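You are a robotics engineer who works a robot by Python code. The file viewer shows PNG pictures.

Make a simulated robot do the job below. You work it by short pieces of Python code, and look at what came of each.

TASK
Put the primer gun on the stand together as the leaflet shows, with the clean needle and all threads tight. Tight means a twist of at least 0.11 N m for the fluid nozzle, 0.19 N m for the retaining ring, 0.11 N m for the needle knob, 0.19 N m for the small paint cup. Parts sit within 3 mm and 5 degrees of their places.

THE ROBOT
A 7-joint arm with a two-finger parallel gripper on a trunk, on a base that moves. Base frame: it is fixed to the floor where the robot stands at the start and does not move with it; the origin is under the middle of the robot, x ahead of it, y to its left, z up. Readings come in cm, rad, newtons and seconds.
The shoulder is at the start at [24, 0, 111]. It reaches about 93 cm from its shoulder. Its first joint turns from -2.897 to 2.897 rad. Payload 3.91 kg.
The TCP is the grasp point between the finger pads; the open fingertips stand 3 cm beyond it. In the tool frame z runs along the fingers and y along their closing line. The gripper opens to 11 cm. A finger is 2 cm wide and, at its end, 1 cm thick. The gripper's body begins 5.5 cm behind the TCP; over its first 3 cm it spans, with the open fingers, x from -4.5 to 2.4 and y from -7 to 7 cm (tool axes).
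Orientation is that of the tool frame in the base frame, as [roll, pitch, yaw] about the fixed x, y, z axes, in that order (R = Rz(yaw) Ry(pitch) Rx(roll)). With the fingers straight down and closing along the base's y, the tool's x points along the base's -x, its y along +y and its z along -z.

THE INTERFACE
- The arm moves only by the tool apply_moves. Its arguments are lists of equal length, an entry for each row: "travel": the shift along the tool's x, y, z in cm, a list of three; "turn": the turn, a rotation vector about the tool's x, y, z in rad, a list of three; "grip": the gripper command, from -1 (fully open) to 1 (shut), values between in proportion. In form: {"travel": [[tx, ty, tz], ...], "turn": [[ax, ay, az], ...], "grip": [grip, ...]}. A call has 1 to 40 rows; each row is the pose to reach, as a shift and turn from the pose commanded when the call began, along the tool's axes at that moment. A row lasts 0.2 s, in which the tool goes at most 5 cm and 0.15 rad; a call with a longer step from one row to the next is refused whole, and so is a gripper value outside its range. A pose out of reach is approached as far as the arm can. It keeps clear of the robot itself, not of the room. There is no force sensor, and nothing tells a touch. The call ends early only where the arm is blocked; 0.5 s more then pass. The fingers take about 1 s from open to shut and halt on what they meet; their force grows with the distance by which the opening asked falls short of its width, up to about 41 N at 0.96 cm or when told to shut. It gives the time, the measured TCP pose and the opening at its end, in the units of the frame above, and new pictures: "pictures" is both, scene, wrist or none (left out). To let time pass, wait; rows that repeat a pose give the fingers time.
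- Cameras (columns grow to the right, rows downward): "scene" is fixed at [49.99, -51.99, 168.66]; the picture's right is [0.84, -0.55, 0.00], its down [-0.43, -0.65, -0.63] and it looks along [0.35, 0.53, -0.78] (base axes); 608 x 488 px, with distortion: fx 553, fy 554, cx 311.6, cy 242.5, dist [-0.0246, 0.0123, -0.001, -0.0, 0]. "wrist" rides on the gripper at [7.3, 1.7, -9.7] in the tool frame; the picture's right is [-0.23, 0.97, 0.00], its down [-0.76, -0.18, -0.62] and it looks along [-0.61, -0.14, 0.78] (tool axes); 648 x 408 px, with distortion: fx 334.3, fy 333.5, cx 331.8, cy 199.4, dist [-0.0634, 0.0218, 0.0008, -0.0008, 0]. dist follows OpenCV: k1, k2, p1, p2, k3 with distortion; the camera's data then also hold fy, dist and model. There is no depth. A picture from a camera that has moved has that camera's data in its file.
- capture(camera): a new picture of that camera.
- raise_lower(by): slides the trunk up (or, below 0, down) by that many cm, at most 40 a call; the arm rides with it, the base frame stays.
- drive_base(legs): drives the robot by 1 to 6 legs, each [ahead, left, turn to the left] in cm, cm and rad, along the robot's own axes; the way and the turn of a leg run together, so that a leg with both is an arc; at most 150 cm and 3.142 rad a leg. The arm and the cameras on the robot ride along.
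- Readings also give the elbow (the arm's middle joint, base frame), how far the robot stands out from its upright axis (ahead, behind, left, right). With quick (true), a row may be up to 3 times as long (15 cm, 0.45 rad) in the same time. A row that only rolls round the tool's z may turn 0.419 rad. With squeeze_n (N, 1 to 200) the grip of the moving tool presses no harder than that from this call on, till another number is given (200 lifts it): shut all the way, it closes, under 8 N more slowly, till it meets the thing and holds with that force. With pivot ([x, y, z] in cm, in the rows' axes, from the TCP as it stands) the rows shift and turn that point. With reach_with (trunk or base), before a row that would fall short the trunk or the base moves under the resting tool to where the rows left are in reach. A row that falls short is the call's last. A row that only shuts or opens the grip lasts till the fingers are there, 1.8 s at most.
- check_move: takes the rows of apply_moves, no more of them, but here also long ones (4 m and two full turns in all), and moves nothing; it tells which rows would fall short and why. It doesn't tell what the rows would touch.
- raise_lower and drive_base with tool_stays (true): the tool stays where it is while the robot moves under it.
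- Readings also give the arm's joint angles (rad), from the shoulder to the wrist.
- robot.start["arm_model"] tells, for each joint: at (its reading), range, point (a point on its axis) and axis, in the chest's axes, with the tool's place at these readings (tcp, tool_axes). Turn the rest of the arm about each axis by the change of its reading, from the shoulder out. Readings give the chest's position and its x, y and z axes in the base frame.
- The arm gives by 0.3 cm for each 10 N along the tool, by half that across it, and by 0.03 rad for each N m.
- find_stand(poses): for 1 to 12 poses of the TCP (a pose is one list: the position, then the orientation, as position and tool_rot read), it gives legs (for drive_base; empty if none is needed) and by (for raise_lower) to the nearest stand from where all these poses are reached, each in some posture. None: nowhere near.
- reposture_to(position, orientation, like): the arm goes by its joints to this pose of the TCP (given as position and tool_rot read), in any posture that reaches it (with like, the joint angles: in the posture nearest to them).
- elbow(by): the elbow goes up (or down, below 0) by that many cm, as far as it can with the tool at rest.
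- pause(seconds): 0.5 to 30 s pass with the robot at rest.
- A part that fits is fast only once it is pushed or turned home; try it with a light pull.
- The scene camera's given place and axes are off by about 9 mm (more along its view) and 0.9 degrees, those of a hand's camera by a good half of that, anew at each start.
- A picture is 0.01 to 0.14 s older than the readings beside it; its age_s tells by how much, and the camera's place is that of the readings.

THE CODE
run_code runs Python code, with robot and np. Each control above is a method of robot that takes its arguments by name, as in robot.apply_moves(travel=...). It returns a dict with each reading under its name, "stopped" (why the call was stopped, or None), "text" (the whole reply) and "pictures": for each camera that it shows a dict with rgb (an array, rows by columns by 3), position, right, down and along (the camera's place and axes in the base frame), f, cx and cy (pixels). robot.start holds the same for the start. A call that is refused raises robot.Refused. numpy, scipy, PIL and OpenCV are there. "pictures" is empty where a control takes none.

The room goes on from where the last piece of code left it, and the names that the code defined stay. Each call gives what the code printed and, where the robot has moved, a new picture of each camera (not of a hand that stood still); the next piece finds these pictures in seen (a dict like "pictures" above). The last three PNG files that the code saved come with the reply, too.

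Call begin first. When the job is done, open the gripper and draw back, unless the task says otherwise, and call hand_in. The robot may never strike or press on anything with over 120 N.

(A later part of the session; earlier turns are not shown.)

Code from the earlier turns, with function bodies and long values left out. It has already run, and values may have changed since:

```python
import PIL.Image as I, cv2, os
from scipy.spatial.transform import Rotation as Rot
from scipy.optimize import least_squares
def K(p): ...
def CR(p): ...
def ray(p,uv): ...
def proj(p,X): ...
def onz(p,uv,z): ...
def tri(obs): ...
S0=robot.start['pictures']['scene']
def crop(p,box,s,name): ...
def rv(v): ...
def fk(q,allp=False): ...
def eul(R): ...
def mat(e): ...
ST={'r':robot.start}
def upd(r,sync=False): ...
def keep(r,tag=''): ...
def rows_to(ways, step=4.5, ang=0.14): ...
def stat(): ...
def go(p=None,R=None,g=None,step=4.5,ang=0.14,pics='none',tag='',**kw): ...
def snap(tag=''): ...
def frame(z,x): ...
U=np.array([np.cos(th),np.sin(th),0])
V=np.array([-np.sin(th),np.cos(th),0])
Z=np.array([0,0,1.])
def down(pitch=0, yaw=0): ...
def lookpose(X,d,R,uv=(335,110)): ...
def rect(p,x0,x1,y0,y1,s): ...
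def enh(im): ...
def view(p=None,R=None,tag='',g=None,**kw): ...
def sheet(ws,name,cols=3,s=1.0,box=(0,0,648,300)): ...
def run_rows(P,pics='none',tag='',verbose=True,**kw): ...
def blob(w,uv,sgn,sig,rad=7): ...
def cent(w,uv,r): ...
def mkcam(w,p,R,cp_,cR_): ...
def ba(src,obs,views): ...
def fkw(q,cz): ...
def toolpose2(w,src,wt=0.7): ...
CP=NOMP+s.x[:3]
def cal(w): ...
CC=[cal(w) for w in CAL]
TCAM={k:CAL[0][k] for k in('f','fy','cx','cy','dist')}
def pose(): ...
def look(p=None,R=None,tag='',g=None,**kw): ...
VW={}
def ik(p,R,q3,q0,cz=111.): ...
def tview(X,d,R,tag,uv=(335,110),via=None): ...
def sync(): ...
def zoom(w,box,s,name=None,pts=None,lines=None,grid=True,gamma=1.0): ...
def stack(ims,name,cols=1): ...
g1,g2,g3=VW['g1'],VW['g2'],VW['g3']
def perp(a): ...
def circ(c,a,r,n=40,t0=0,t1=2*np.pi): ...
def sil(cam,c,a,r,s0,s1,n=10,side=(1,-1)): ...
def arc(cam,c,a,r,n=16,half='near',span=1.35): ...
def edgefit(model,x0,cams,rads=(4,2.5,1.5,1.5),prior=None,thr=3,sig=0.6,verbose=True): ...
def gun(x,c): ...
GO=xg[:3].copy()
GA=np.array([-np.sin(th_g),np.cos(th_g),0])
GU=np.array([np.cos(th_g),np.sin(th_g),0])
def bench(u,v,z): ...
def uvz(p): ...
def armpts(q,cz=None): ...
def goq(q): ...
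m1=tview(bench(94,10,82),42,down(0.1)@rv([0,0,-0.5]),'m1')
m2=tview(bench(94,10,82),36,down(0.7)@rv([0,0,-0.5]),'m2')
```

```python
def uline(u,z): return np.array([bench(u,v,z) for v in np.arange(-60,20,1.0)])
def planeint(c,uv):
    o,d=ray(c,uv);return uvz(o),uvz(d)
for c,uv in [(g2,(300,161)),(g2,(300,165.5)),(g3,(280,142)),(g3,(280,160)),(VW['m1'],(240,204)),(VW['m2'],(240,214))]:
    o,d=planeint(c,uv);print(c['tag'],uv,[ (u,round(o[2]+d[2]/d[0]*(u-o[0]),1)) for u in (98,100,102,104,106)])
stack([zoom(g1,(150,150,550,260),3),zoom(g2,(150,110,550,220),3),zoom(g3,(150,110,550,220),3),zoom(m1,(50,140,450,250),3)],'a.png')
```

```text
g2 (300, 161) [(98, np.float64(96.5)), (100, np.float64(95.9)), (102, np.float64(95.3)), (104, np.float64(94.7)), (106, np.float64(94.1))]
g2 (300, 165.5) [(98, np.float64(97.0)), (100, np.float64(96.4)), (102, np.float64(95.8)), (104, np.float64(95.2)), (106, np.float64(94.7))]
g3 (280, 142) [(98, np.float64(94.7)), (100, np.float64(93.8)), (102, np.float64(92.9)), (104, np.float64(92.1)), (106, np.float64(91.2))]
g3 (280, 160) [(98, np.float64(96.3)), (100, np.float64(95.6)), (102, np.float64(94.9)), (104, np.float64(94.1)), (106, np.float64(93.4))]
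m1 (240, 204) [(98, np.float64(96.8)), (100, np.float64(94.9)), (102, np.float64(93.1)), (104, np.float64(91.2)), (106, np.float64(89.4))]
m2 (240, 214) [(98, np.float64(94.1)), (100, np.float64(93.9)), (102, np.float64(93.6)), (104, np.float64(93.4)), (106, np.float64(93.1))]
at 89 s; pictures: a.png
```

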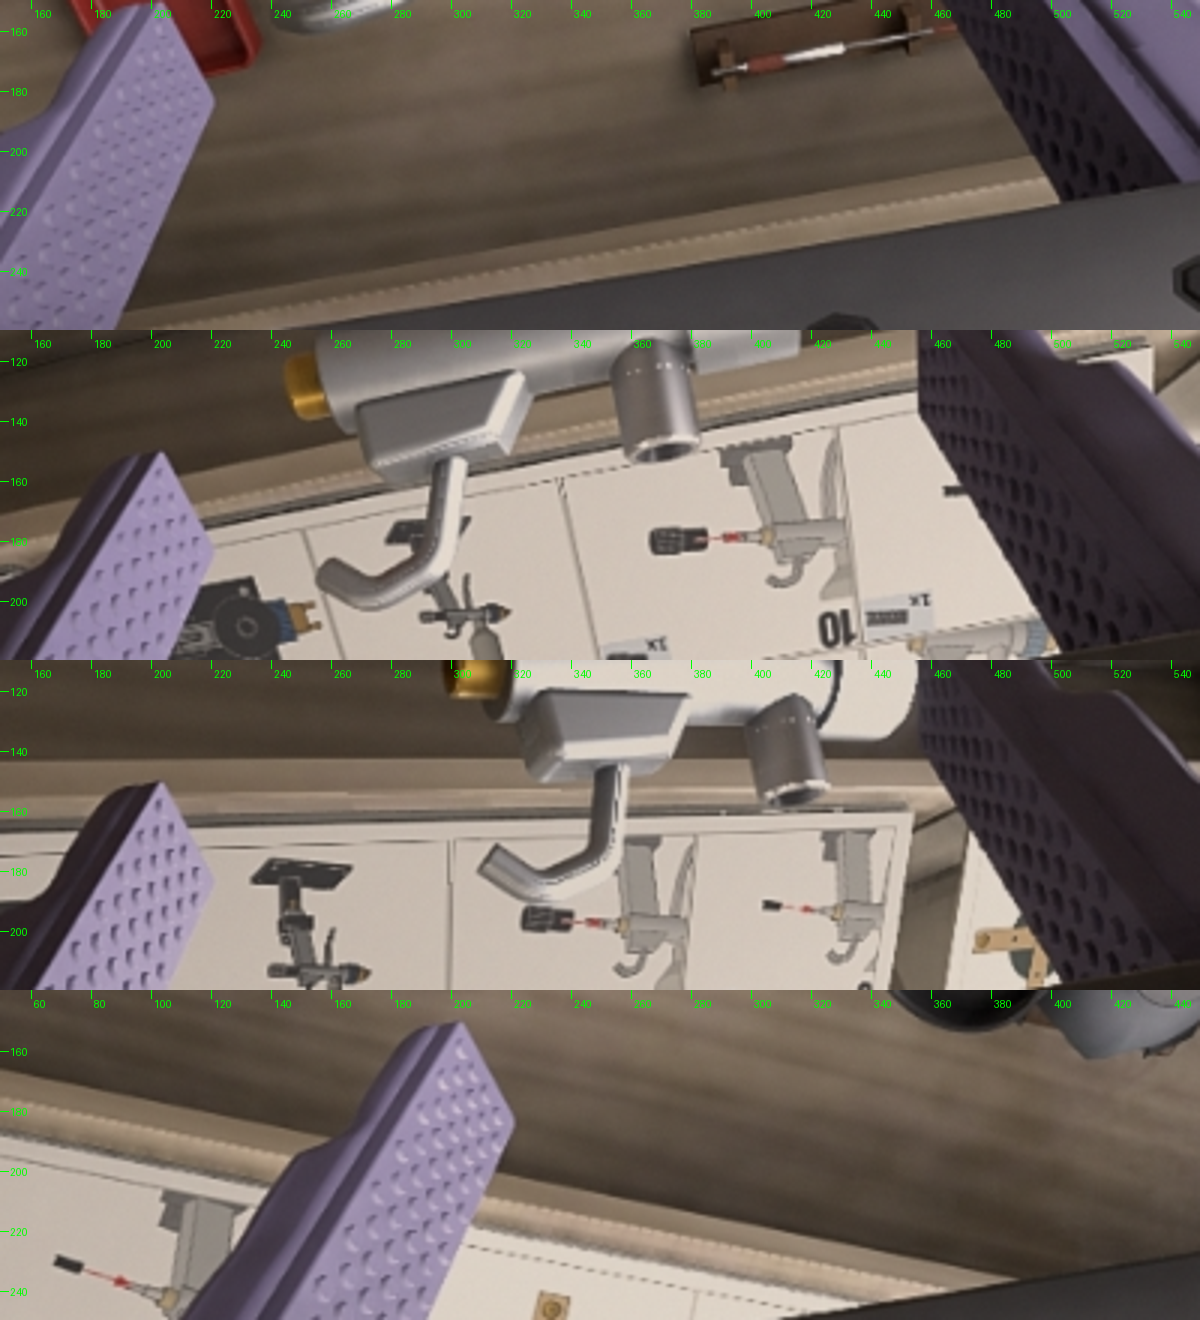

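```python
NZ=np.array([73.5,10.3,78.]);print(uvz(NZ))
go(ST['cp']+[0,0,8]);sync()
R=down(0)@rv([0,0,-0.3]);go(lookpose(NZ,18,R)+[0,0,12],R);sync()
n1=tview(NZ,18,R,'n1');sync()
R=down(0.55)@rv([0,0,-0.3]);p=lookpose(NZ-3*V,19,R,(335,90));print(uvz(p),uvz(p+R@CP))
n2=look(p,R,'n2');sync()
zoom(n1,(200,30,440,190),6,'a.png');zoom(n2,(200,20,440,180),6,'b.png')
```

```text
[73.738 -8.426 78.   ]
t 90.1 p [ 69.83  26.   103.14] err [-0.058 -0.035  0.002] rerr [-0.002  0.003 -0.001] gap 10.99 q [-1.932  1.482  1.286  2.126  1.63   1.176  2.443]
t 91.9 p [73.8  10.07 96.26] err [ 0.114  0.049 -0.003] rerr [ 0.003 -0.002  0.   ] gap 10.99 q [-1.459  1.745  1.475  2.117  1.374  1.559  2.178]
n1 t 93.6 P [73.584  9.975 84.218] P-cmd [-0.102 -0.047 -0.045] rot [ 3.09  -1.779  1.419] gap 10.99 q [-1.442  1.607  1.737  2.133  1.628  1.408  2.15 ] cz 109.98
[ 70.365 -11.706  84.81 ] [ 58.844 -11.984  89.784]
n2 t 95.4 P [71.174  6.28  84.902] P-cmd [ 0.119 -0.     0.092] rot [ 1.239 -0.468 -3.731] gap 10.99 q [-1.761  1.515  1.806  2.557  2.232  1.127  1.909] cz 109.02
at 95 s; pictures: scene, wrist, a.png, b.png
```

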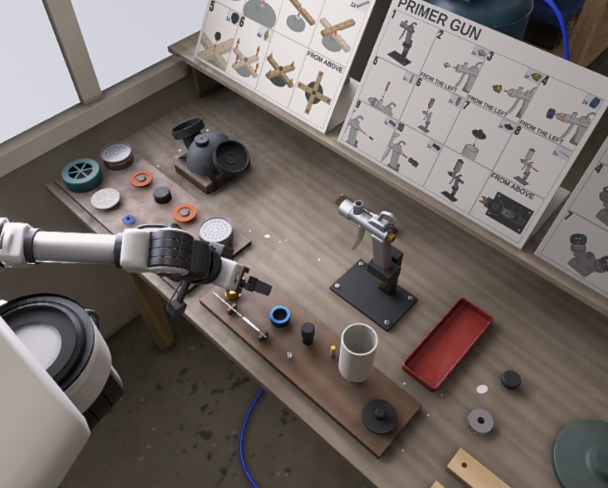

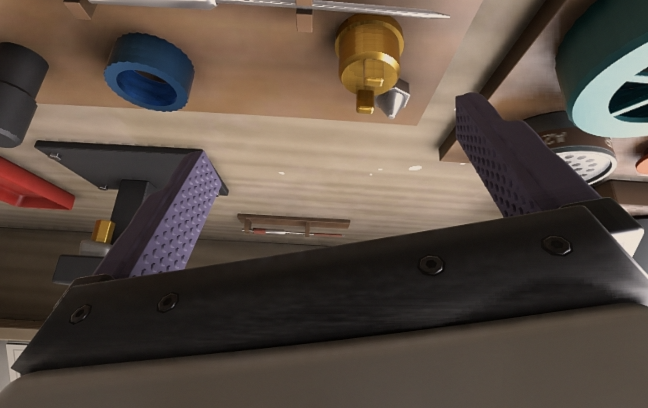

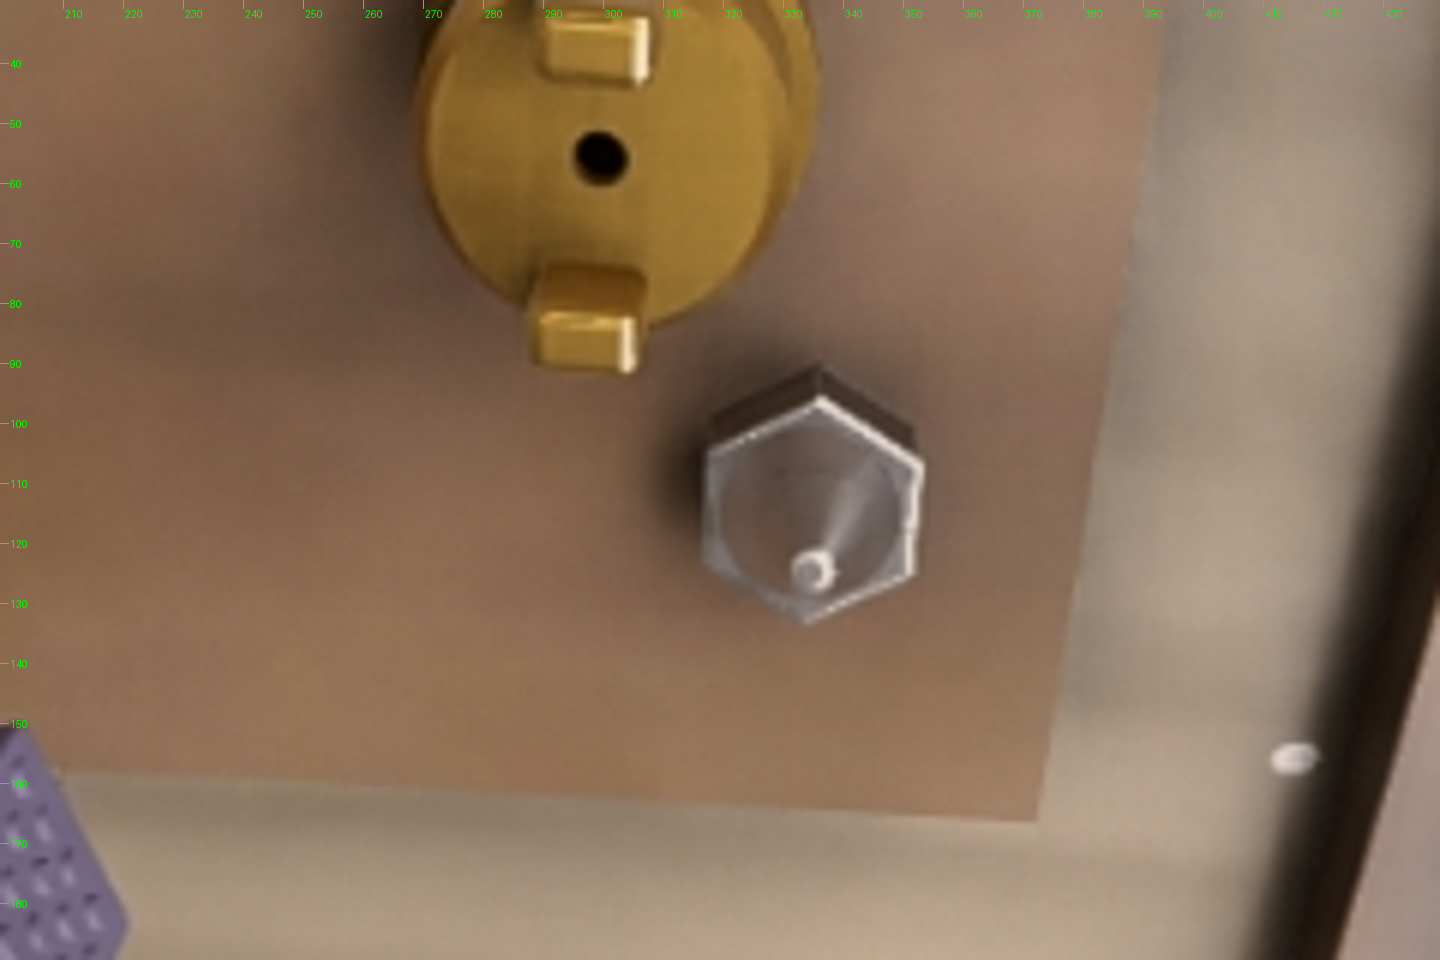

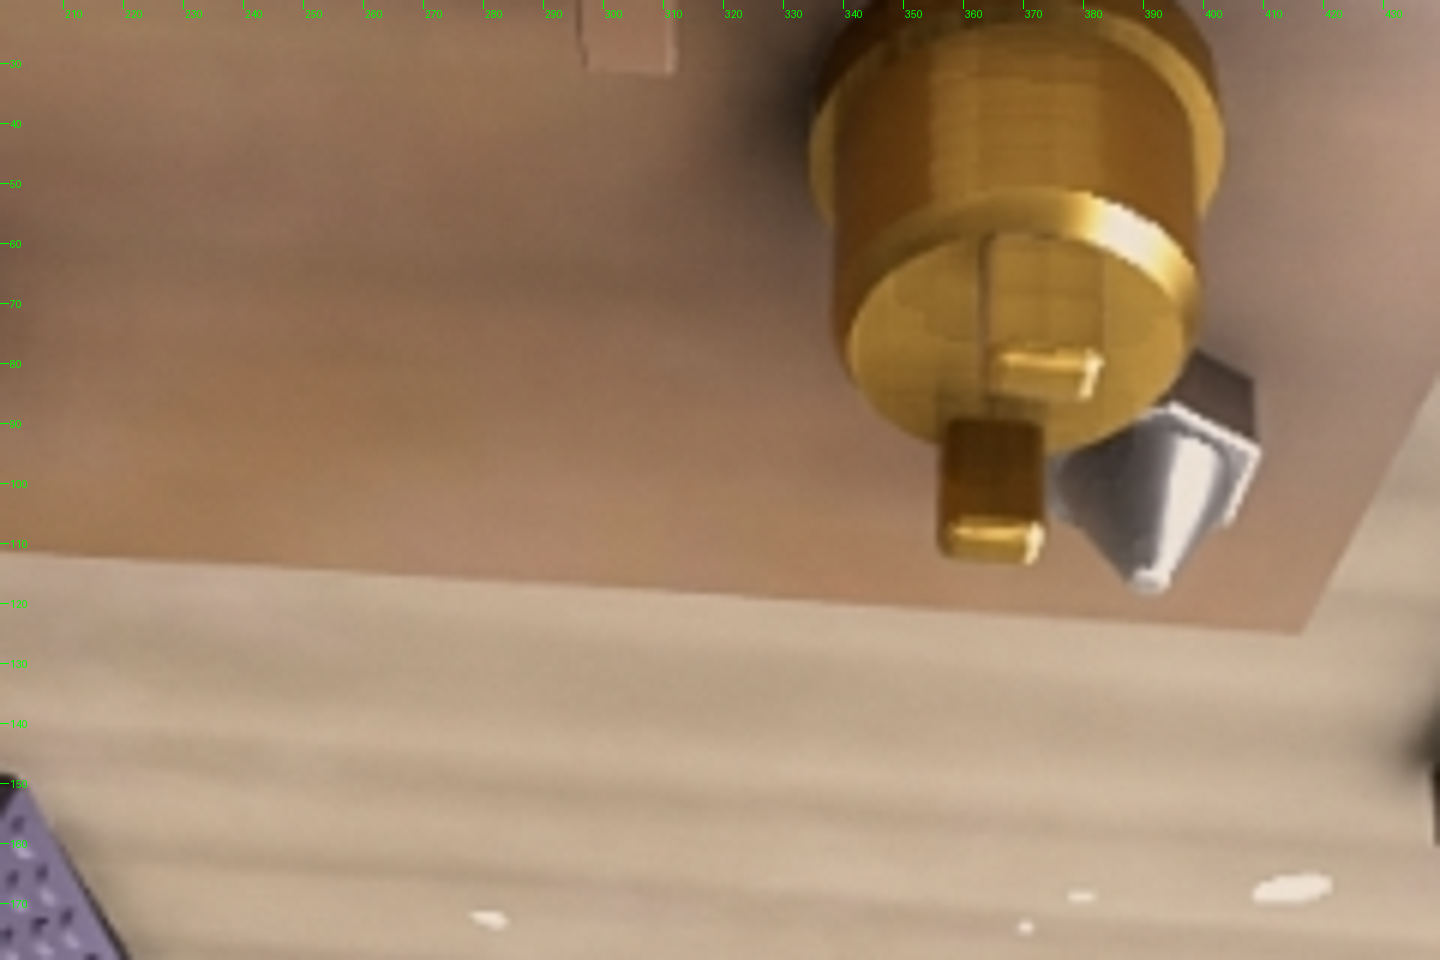

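```python
print('old hole in n1',proj(n1,[73.929,4.361,79.836]))
print('hole now',onz(n1,(299.2,55.2),79.836))
X,e=tri([(n1,(335,124)),(n2,(390.7,115.5))]);print('noz tip',X,e)
for i in (2,4,9,17): print(i,proj(CC[i],X))
for n,a,b in [('far horn',(297,86),(364.5,109)),('near horn',(298.5,37),(373.5,81.5))]:
    print(n,tri([(n1,a),(n2,b)]))
sc=robot.capture(camera='scene')['pictures']['scene']
stack([zoom(S0,(190,250,330,370),5),zoom(sc,(190,250,330,370),5)],'a.png',2)
I.fromarray(n1['rgb']).resize((1296,816)).save('b.png')
for sg in (1,-1):
    print('finger',n1['P']+n1['R']@np.array([0,sg*5.5,3]),n1['P']+n1['R']@np.array([0,sg*6.5,3]))
```

```text
old hole in n1 [[209.566  99.758]]
hole now [70.765  7.763 79.836]
noz tip [73.414 10.228 79.585] [array([-0.2,  0.1]), array([ 0.2, -0. ])]
2 [[352.555 140.03 ]]
4 [[352.186  99.993]]
9 [[307.286 122.594]]
17 [[344.342  84.491]]
far horn (array([71.681,  8.001, 80.908]), [array([-0.2,  0. ]), array([ 0.2, -0. ])])
near horn (array([69.809,  7.58 , 80.964]), [array([ 0.1, -0. ]), array([-0.1,  0. ])])
finger [70.711 14.654 81.201] [70.187 15.505 81.198]
finger [76.475  5.285 81.235] [76.999  4.433 81.238]
at 95 s; pictures: a.png, b.png
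```

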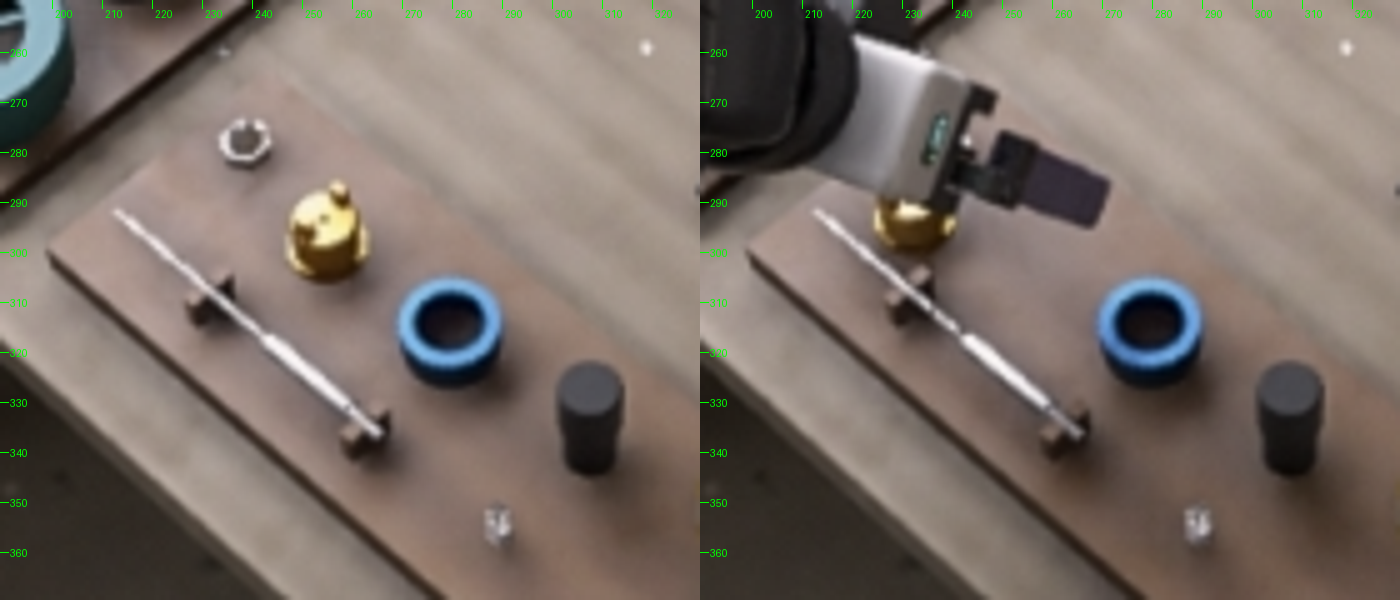

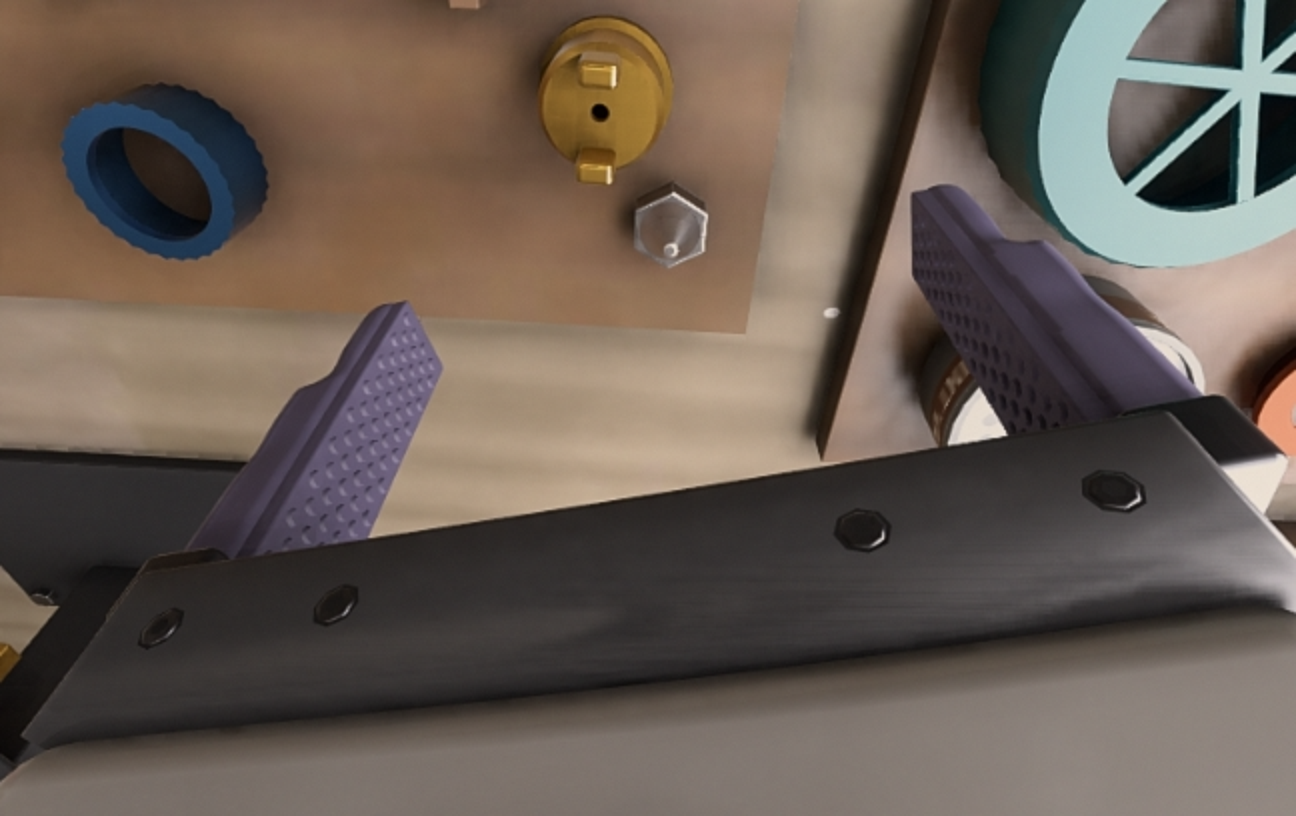

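```python
def onplane(c,uv,n,d):
    o,r_=ray(c,uv);n=np.array(n,float);return o+r_*(d-o@n)/(r_@n)
for uv,y in [((456,96),5.5),((456.3,137.5),5.5),((203.5,150.5),-5.5),((221,183.5),-5.5),((503,218),5.5),((187,269),-5.5),((559,207),5.5),((130,276),-5.5)]:
    print(uv,onplane(TCAM,uv,[0,1,0],y))
stack([zoom(n1,(430,80,560,220),6),zoom(n1,(110,140,240,280),6)],'a.png',2)
```

```text
(456, 96) [1.108 5.5   2.544]
(456.3, 137.5) [-0.81   5.5    2.589]
(203.5, 150.5) [ 1.027 -5.5    2.735]
(221, 183.5) [-0.839 -5.5    2.72 ]
(503, 218) [-0.942  5.5   -2.502]
(187, 269) [-1.032 -5.5   -2.391]
(559, 207) [ 1.627  5.5   -4.976]
(130, 276) [ 0.994 -5.5   -4.308]
at 95 s; pictures: a.png
```

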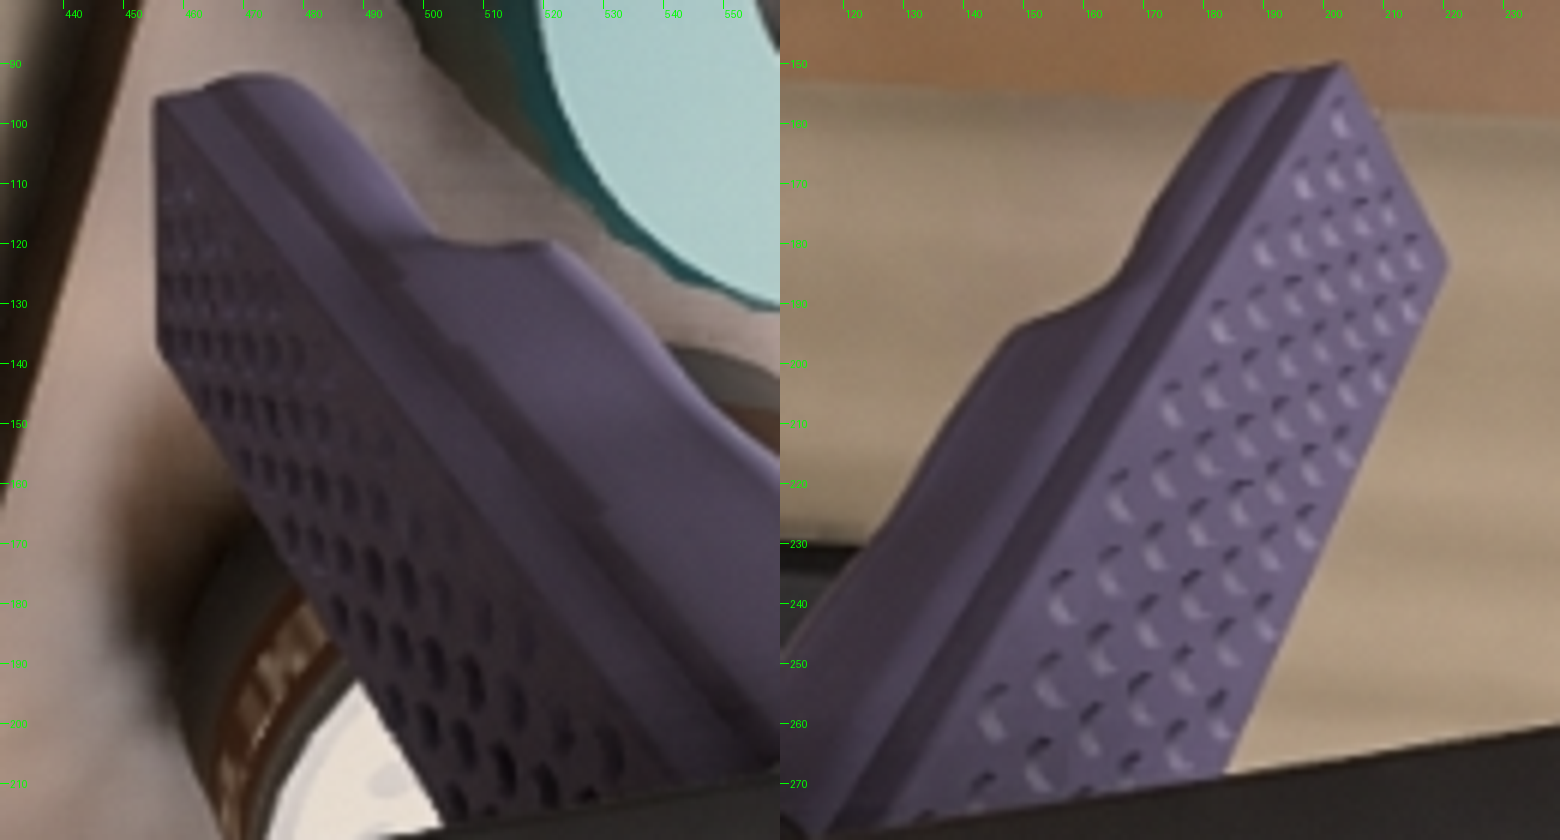

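```python
print('board corner',tri([(n1,(372.3,166)),(n2,(416,125))]))
print('hex top',tri([(n1,(353,106.7)),(n2,(409,94.3))]),tri([(n1,(351.3,124.7)),(n2,(404.5,106.5))]),tri([(n1,(336.5,95.3)),(n2,(394.5,86.5))]))
print('hex bot',tri([(n1,(352,101.2)),(n2,(407.7,82.8))]))
def seg(a,b,n=6,m=0.15): return a+(b-a)*np.linspace(m,1-m,n)[:,None]
def hexpts(c,r,ph,z): return [np.array([c[0]+r*np.cos(ph+k*np.pi/3),c[1]+r*np.sin(ph+k*np.pi/3),z]) for k in range(6)]
hc=[onz(n1,u,78.55) for u in [(336.3,95.2),(353,106.7),(351.3,124.7),(334,133),(316.5,123),(317,105.5)]]
hc=np.array(hc);m=hc.mean(0);print(m,np.linalg.norm(hc-m,axis=1),np.degrees(np.arctan2((hc-m)[:,1],(hc-m)[:,0]))%60)
zoom(n2,(90,0,420,130),4.5,'a.png')
```

```text
board corner (array([76.101, 13.464, 77.779]), [array([-0.2,  0. ]), array([ 0.2, -0. ])])
hex top (array([72.706, 10.954, 78.528]), [array([-0.,  0.]), array([ 0., -0.])]) (array([73.619, 11.194, 78.622]), [array([-0.1,  0. ]), array([ 0.1, -0. ])]) (array([72.415,  9.968, 78.529]), [array([-0.3,  0.1]), array([ 0.3, -0.1])])
hex bot (array([72.737, 10.941, 77.753]), [array([-0.1,  0. ]), array([ 0.1, -0. ])])
[73.41  10.224 78.55 ] [1.045 1.019 1.016 1.018 1.037 1.02 ] [14.187 14.473 16.424 16.54  13.758 18.441]
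at 95 s; pictures: a.png
```

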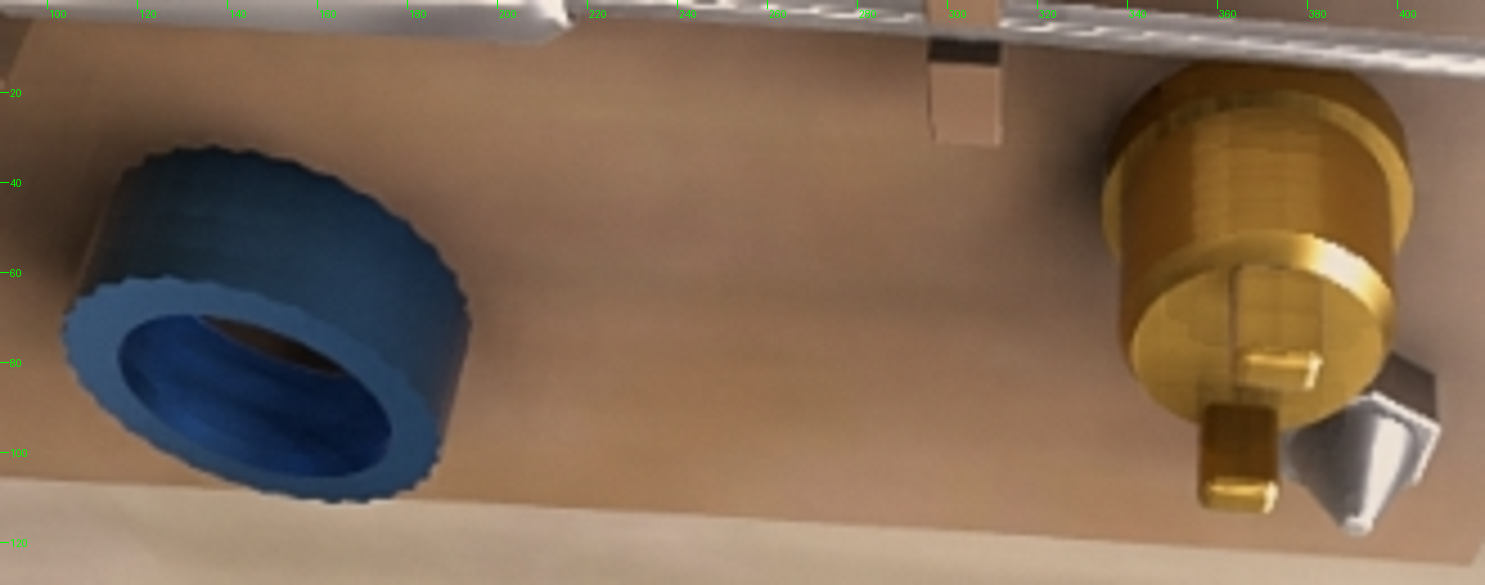

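```python
def rows_e(p,R,g,v,w,pa=None,Ra=None):
    pa=ST['cp'] if pa is None else pa;Ra=ST['cR'] if Ra is None else Ra
    wv=Rot.from_matrix(Ra.T@R).as_rotvec();n=max(np.linalg.norm(p-pa)/v,np.linalg.norm(wv)/w)
    if n<=1.0: return [(p,R,g)]
    m=int(np.ceil(n));k=min(3,m//2+1)
    sp=np.concatenate([np.arange(1,k)/k,np.ones(max(1,m-k+1)),np.arange(k-1,0,-1)/k]);t=np.cumsum(sp)/sp.sum()
    return [(pa+(p-pa)*a,Ra@rv(wv*a),g) for a in t]
def mv(p=None,R=None,g=None,v=2.0,w=0.12,sy=True,**kw):
    if sy: sync()
    p=ST['cp'] if p is None else np.array(p,float);R=ST['cR'] if R is None else R;g=ST['g'] if g is None else g
    return run_rows(rows_e(p,R,g,v,w),verbose=False,**kw)
def settle(t=0.5): upd(robot.pause(seconds=t))
def perr(p,R):
    P,Rm=pose();return P-p,Rot.from_matrix(Rm@R.T).as_rotvec()
def fine(p,R,n=2,tol=0.035,rt=0.003):
    p=np.array(p,float)
    for i in range(n):
        settle();e,w=perr(p,R)
        if np.linalg.norm(e)<tol and np.linalg.norm(w)<rt: break
        mv(ST['cp']-e,rv(-w)@ST['cR'],sy=False,v=0.3)
    settle();e,w=perr(p,R);print('fine',e,w*1000,'q',ST['q'],'cz',ST['r']['chest position'][2])
def gcmd(width): return float(np.clip(1-2*width/11.0,-1,1))
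def grip(g,**kw):
    r=run_rows([(ST['cp'],ST['cR'],g)],verbose=False,**kw);settle();print('gap',ST['r']['finger_gap']);return ST['r']['finger_gap']
mv(ST['cp']+[0,0,5],v=1)
mv([76,4,90],down(0),v=1.5,w=0.08)
grip(1);f0=look(tag='f0')
grip(gcmd(3));f1=look(tag='f1')
stack([zoom(f0,(260,80,420,260),5),zoom(f1,(260,80,420,260),5)],'a.png',2)
```

```text
NOTE None {'out of reach, approached as far as the arm can': 'row 4 (row 4: joint 4 at its end (1 is at the shoulder); short by 1.1 cm and 0.0 rad)'}
t 96.3 p [71.26  6.46 86.81] err [ 0.082  0.17  -3.145] rerr [-0.003  0.002  0.   ] gap 10.99 q [-1.759  1.55   1.74   2.562  2.155  1.134  1.916]
Traceback (most recent call last):
  File "code38", line 26, in <module>
    mv(ST['cp']+[0,0,5],v=1)
    ~~^^^^^^^^^^^^^^^^^^^^^^
  File "code38", line 12, in mv
    return run_rows(rows_e(p,R,g,v,w),verbose=False,**kw)
  File "code14", line 15, in run_rows
    raise RuntimeError('move ended short')
RuntimeError: move ended short
at 96 s; pictures: scene, wrist
```

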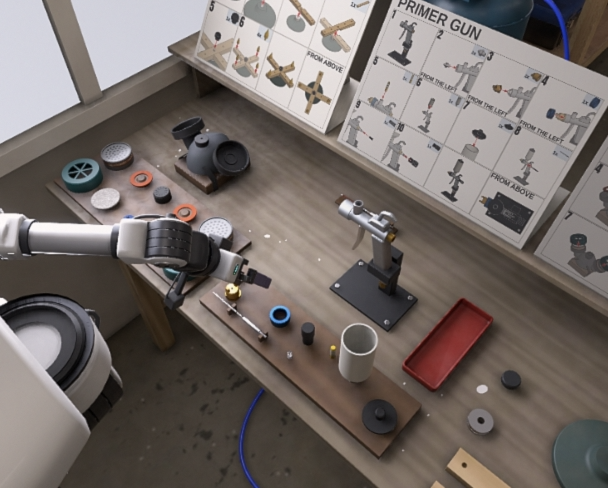

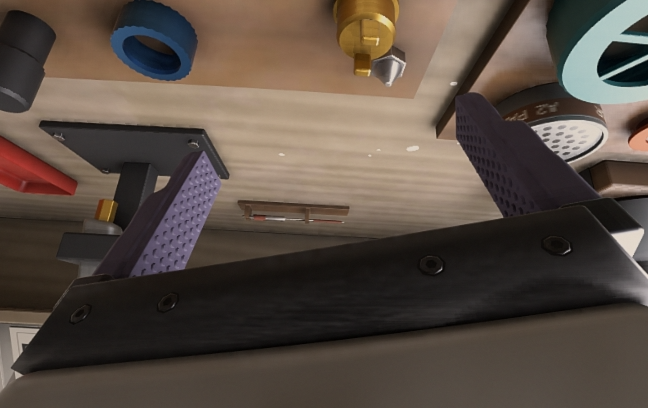

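```python
mv([76,4,90],down(0)@rv([0,0,-0.3]),v=1.5,w=0.08)
mv([76,4,90],down(0))
grip(1);f0=look(tag='f0')
grip(gcmd(3));f1=look(tag='f1')
stack([zoom(f0,(260,80,420,260),5),zoom(f1,(260,80,420,260),5)],'a.png',2)
```

```text
gap 0.01
f0 t 102.4 P [75.925  3.983 89.925] P-cmd [-0.075 -0.017 -0.075] rot [-4.26  -0.132 -3.299] gap 0.01 q [-1.316  1.703  1.597  2.182  1.48   1.477  2.278] cz 109.02
gap 2.98
f1 t 104.2 P [75.925  3.983 89.925] P-cmd [-0.075 -0.017 -0.075] rot [-4.259 -0.136 -3.299] gap 2.98 q [-1.316  1.703  1.597  2.182  1.48   1.477  2.278] cz 109.02
at 104 s; pictures: scene, wrist, a.png
```

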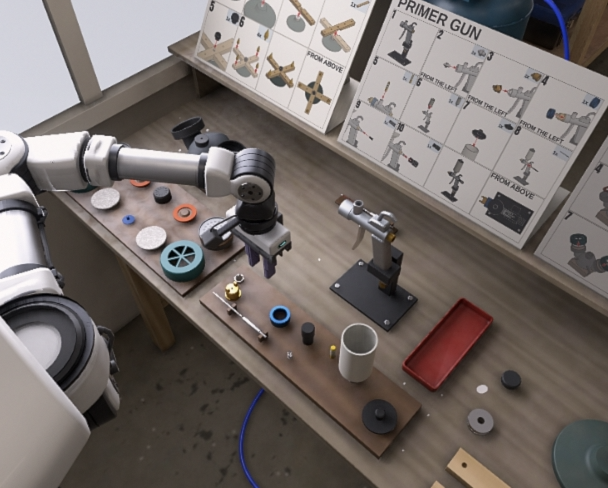

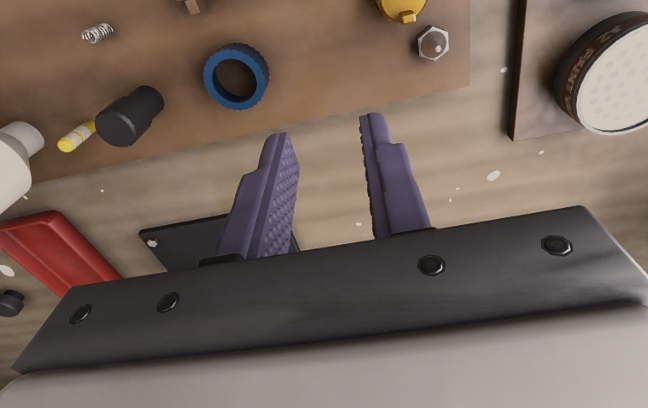

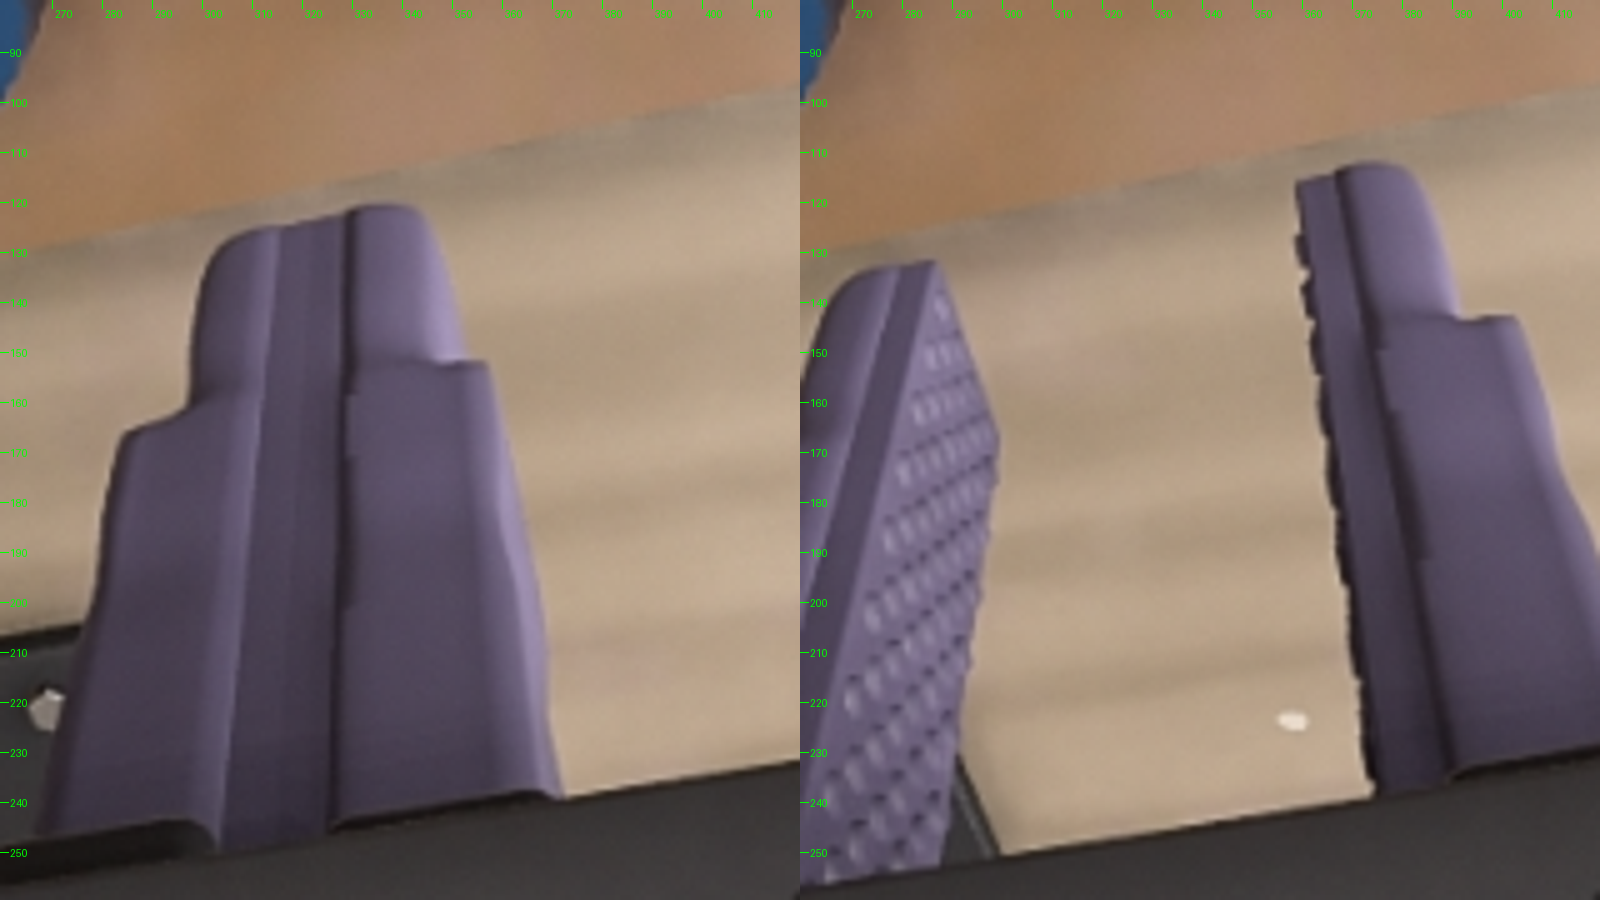

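```python
ob=[(0,5.495,(455.6,95.8)),(0,-5.495,(203.5,150.2)),(0,1.49,(358.8,115.8)),(0,-1.49,(286.7,131.3)),(1,5.495,(456,137.5)),(1,-5.495,(221,183.5)),(1,-1.49,(299.5,166.5))]
def f(x): return np.concatenate([proj(TCAM,[x[k],y+np.sign(y)*x[4]+x[3],x[2]])[0]-uv for k,y,uv in ob])
s_=least_squares(f,[1,-1,2.7,0,0]);print(s_.x,s_.fun)
grip(gcmd(0.6))
T=np.array([74.2,4.0,77.75+2.8])
mv(T+[0,0,3],down(0),v=1.2);mv(T+[0,0,0.8],down(0),v=0.5);fine(T+[0,0,0.6],down(0))
for k in range(10):
    mv(ST['cp']-[0,0,0.1],sy=False);settle();P,Rm=pose();pf_,_=fkw(ST['q'],109.0)
    print(round(ST['cp'][2],2),P,ST['p'],pf_,ST['r']['chest position'][2],round(P[2]-ST['cp'][2],3))
    if k==0: e0=P[2]-ST['cp'][2]
    if P[2]-ST['cp'][2]-e0>0.2: break
mv(ST['cp']+[0,0,1.5],sy=False,v=0.5)
```

```text
[ 0.958 -0.96   2.92  -0.015  0.099] [-0.29  -0.178 -0.234  0.024  0.136  0.025  0.255  0.156 -0.04  -0.931  0.085 -0.028  0.114  0.997]
gap 0.6
fine [-0.029 -0.012 -0.001] [ 3.673 -0.097  3.765] q [-1.337  1.6    1.792  2.213  1.684  1.379  2.253] cz 108.69
81.06 [74.148  4.025 81.002] [74.11  3.94 81.03] [74.157  4.046 81.313] 108.69 -0.06
80.96 [74.146  3.966 80.916] [74.08  4.   80.97] [74.162  3.958 81.21 ] 108.69 -0.045
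80.86 [74.217  4.006 80.789] [74.15  4.02 80.77] [74.234  4.003 81.131] 108.69 -0.073
80.76 [74.246  4.071 80.716] [74.22  3.97 80.7 ] [74.253  4.096 81.057] 108.69 -0.045
80.66 [74.141  3.947 80.587] [74.24  3.89 80.61] [74.116  3.962 80.901] 108.69 -0.074
80.56 [74.163  4.023 80.561] [74.14  4.03 80.63] [74.169  4.022 80.836] 108.7 0.0
80.46 [74.19   3.983 80.566] [74.14  4.02 80.63] [74.202  3.974 80.843] 108.7 0.104
80.36 [74.149  4.025 80.566] [74.13  4.03 80.63] [74.154  4.024 80.843] 108.7 0.204
at 121 s; pictures: scene, wrist
```

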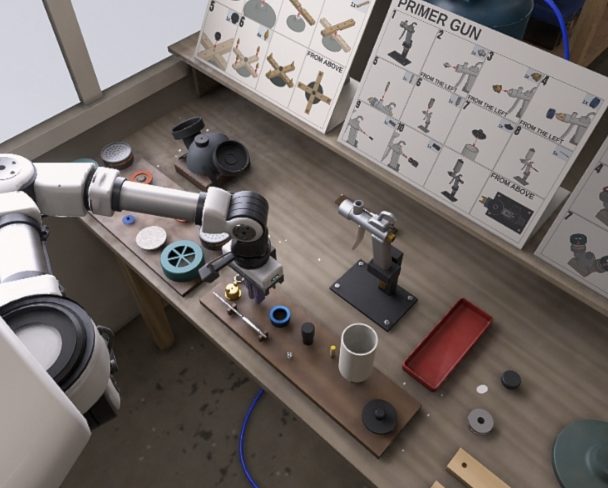

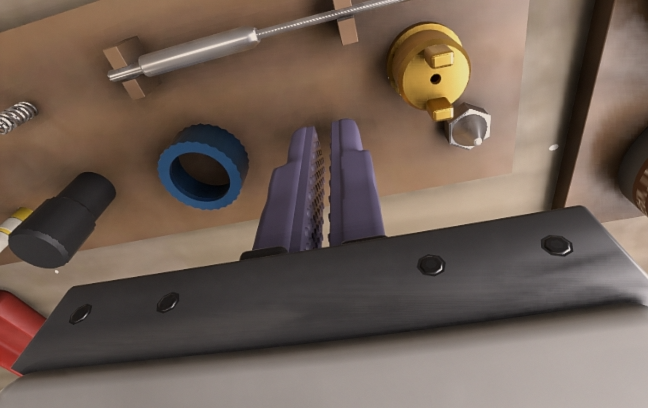

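```python
def RF(roll=0): return frame(-GA,Z)@rv([0,0,roll])
mv(ST['cp']+[0,0,6],v=1.5)
mv(bench(78,-10,100),down(0)@rv([0,0,-0.8]),g=gcmd(7),v=2.5)
mv(GO+GA*9+Z*4,rv(U*0.5)@RF(0),v=2.5);print(ST['q'],uvz(np.array(ST['r']['elbow'])))
mv(GO+GA*7,RF(0),v=1.5);fine(GO+GA*7,RF(0));print(uvz(np.array(ST['r']['elbow'])))
a=look(tag='fr1')
def gunf(x,c): return [circ(x[:3],GA,x[3],40),circ(x[:3],GA,x[4],24)]
zoom(a,(260,30,420,170),8,'a.png',lines=gunf([*GO,1.53,0.5],a))
```

```text
[-1.15   1.454  1.395  1.312  0.681  1.513  1.384] [ 53.746   7.33  105.69 ]
fine [-0.016 -0.018  0.069] [ 4.105 -0.41  -0.577] q [-1.122  1.162  1.34   1.223  0.469  1.529  1.51 ] cz 109.09
[53.877  4.642 95.42 ]
fr1 t 132.5 P [90.469  8.767 96.073] P-cmd [0.005 0.013 0.053] rot [-1.91  -0.978  2.313] gap 6.97 q [-1.122  1.162  1.34   1.223  0.469  1.529  1.51 ] cz 109.09
at 133 s; pictures: scene, wrist, a.png
```

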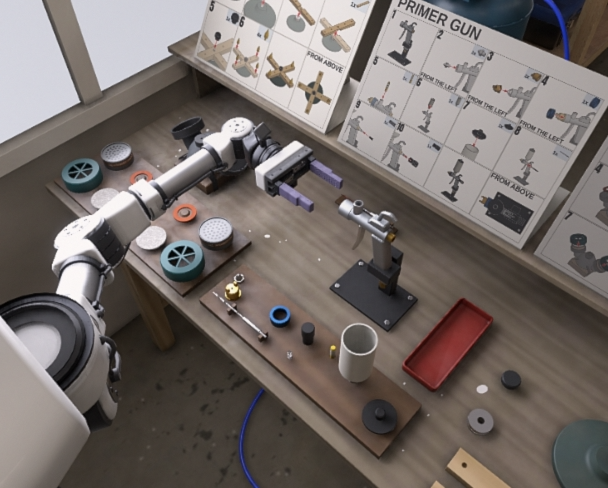

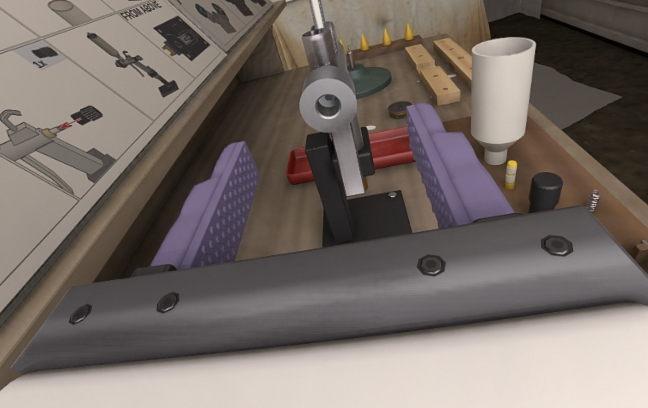

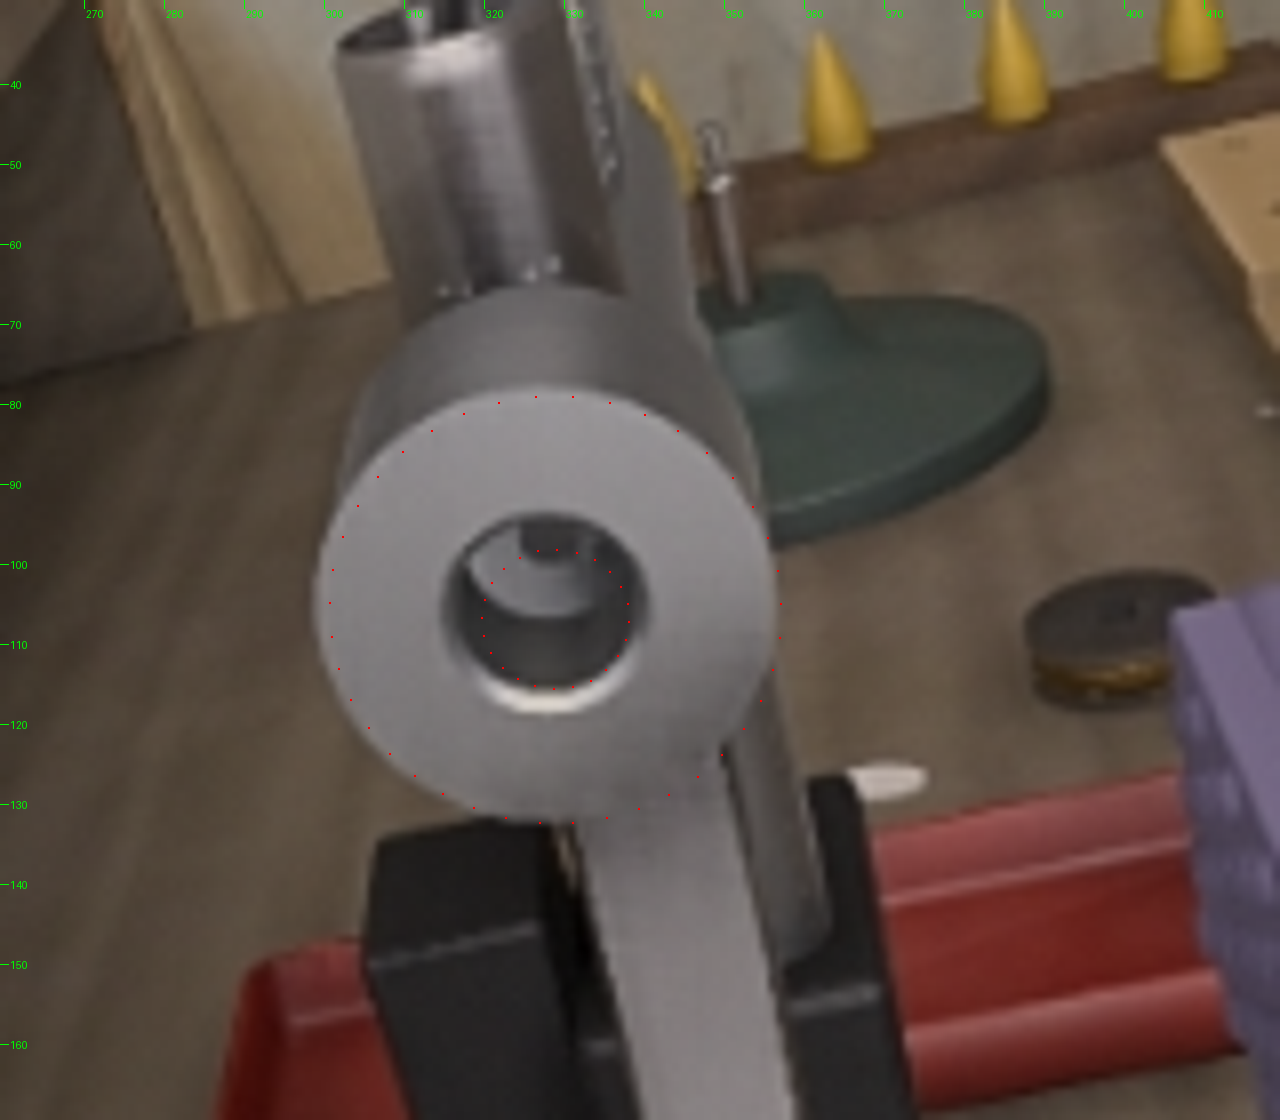

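```python
mv(GO+GA*6,RF(1.4),w=0.14);b=look(tag='fr2');sc=robot.capture(camera='scene')['pictures']['scene']
mv(GO+GA*6,RF(-0.6),w=0.14);c=look(tag='fr3')
for cs in ([a],[b],[c],[a,b,c]):
    x=edgefit(gunf,[*GO,1.53,0.69],cs,prior=lambda x:np.array([(x[:3]-GO)@GA*(100 if len(cs)==1 else 0)]));print('   d',(x[:3]-GO)@GU,(x[:3]-GO)@GA,x[2]-GO[2])
stack([zoom(k,(270,50,390,170),4,lines=gunf(x,k)) for k in (a,b,c)],'a.png',3)
P,R=b['P'],b['R']
zoom(sc,(200,110,380,250),7,'b.png',pts=[P+R@np.array(t) for t in ([0,3.5,3],[0,-3.5,3],CP,[10,1.8,-10],[12,1.8,-10],[10,1.8,-13],[0,0,-20.5])])
```

```text
fr2 t 135.8 P [90.76   7.812 95.917] P-cmd [ 0.039  0.001 -0.098] rot [4.537 3.231 0.787] gap 6.97 q [-1.045  0.99   1.059  1.243  0.716  1.607  2.759] cz 108.85
fr3 t 140.0 P [90.737  7.794 96.016] P-cmd [ 0.015 -0.017  0.   ] rot [ 2.655 -0.615 -0.113] gap 6.97 q [-1.138  1.246  1.473  1.251  0.339  1.466  0.983] cz 108.85
fit [92.294  2.02  96.064  1.556  0.716] med 0.0890611489690097 n 57 / 65
   d 0.05373716590206802 2.9526736369532282e-12 0.04853865509423372
fit [92.21   1.998 96.057  1.551  0.71 ] med 0.11254593267377594 n 58 / 65
   d -0.03336289797996718 -1.2772455736862155e-10 0.04084435319052204
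fit [92.265  2.012 96.012  1.547  0.591] med 0.13586574054934153 n 57 / 65
   d 0.023060713617717835 -2.0860848028840555e-11 -0.00359213254803592
fit [92.292  1.904 96.057  1.562  0.664] med 0.5233988152757448 n 159 / 193
   d 0.021975615291004818 -0.11085233667389213 0.041537678752547436
at 140 s; pictures: scene, wrist, a.png, b.png
```

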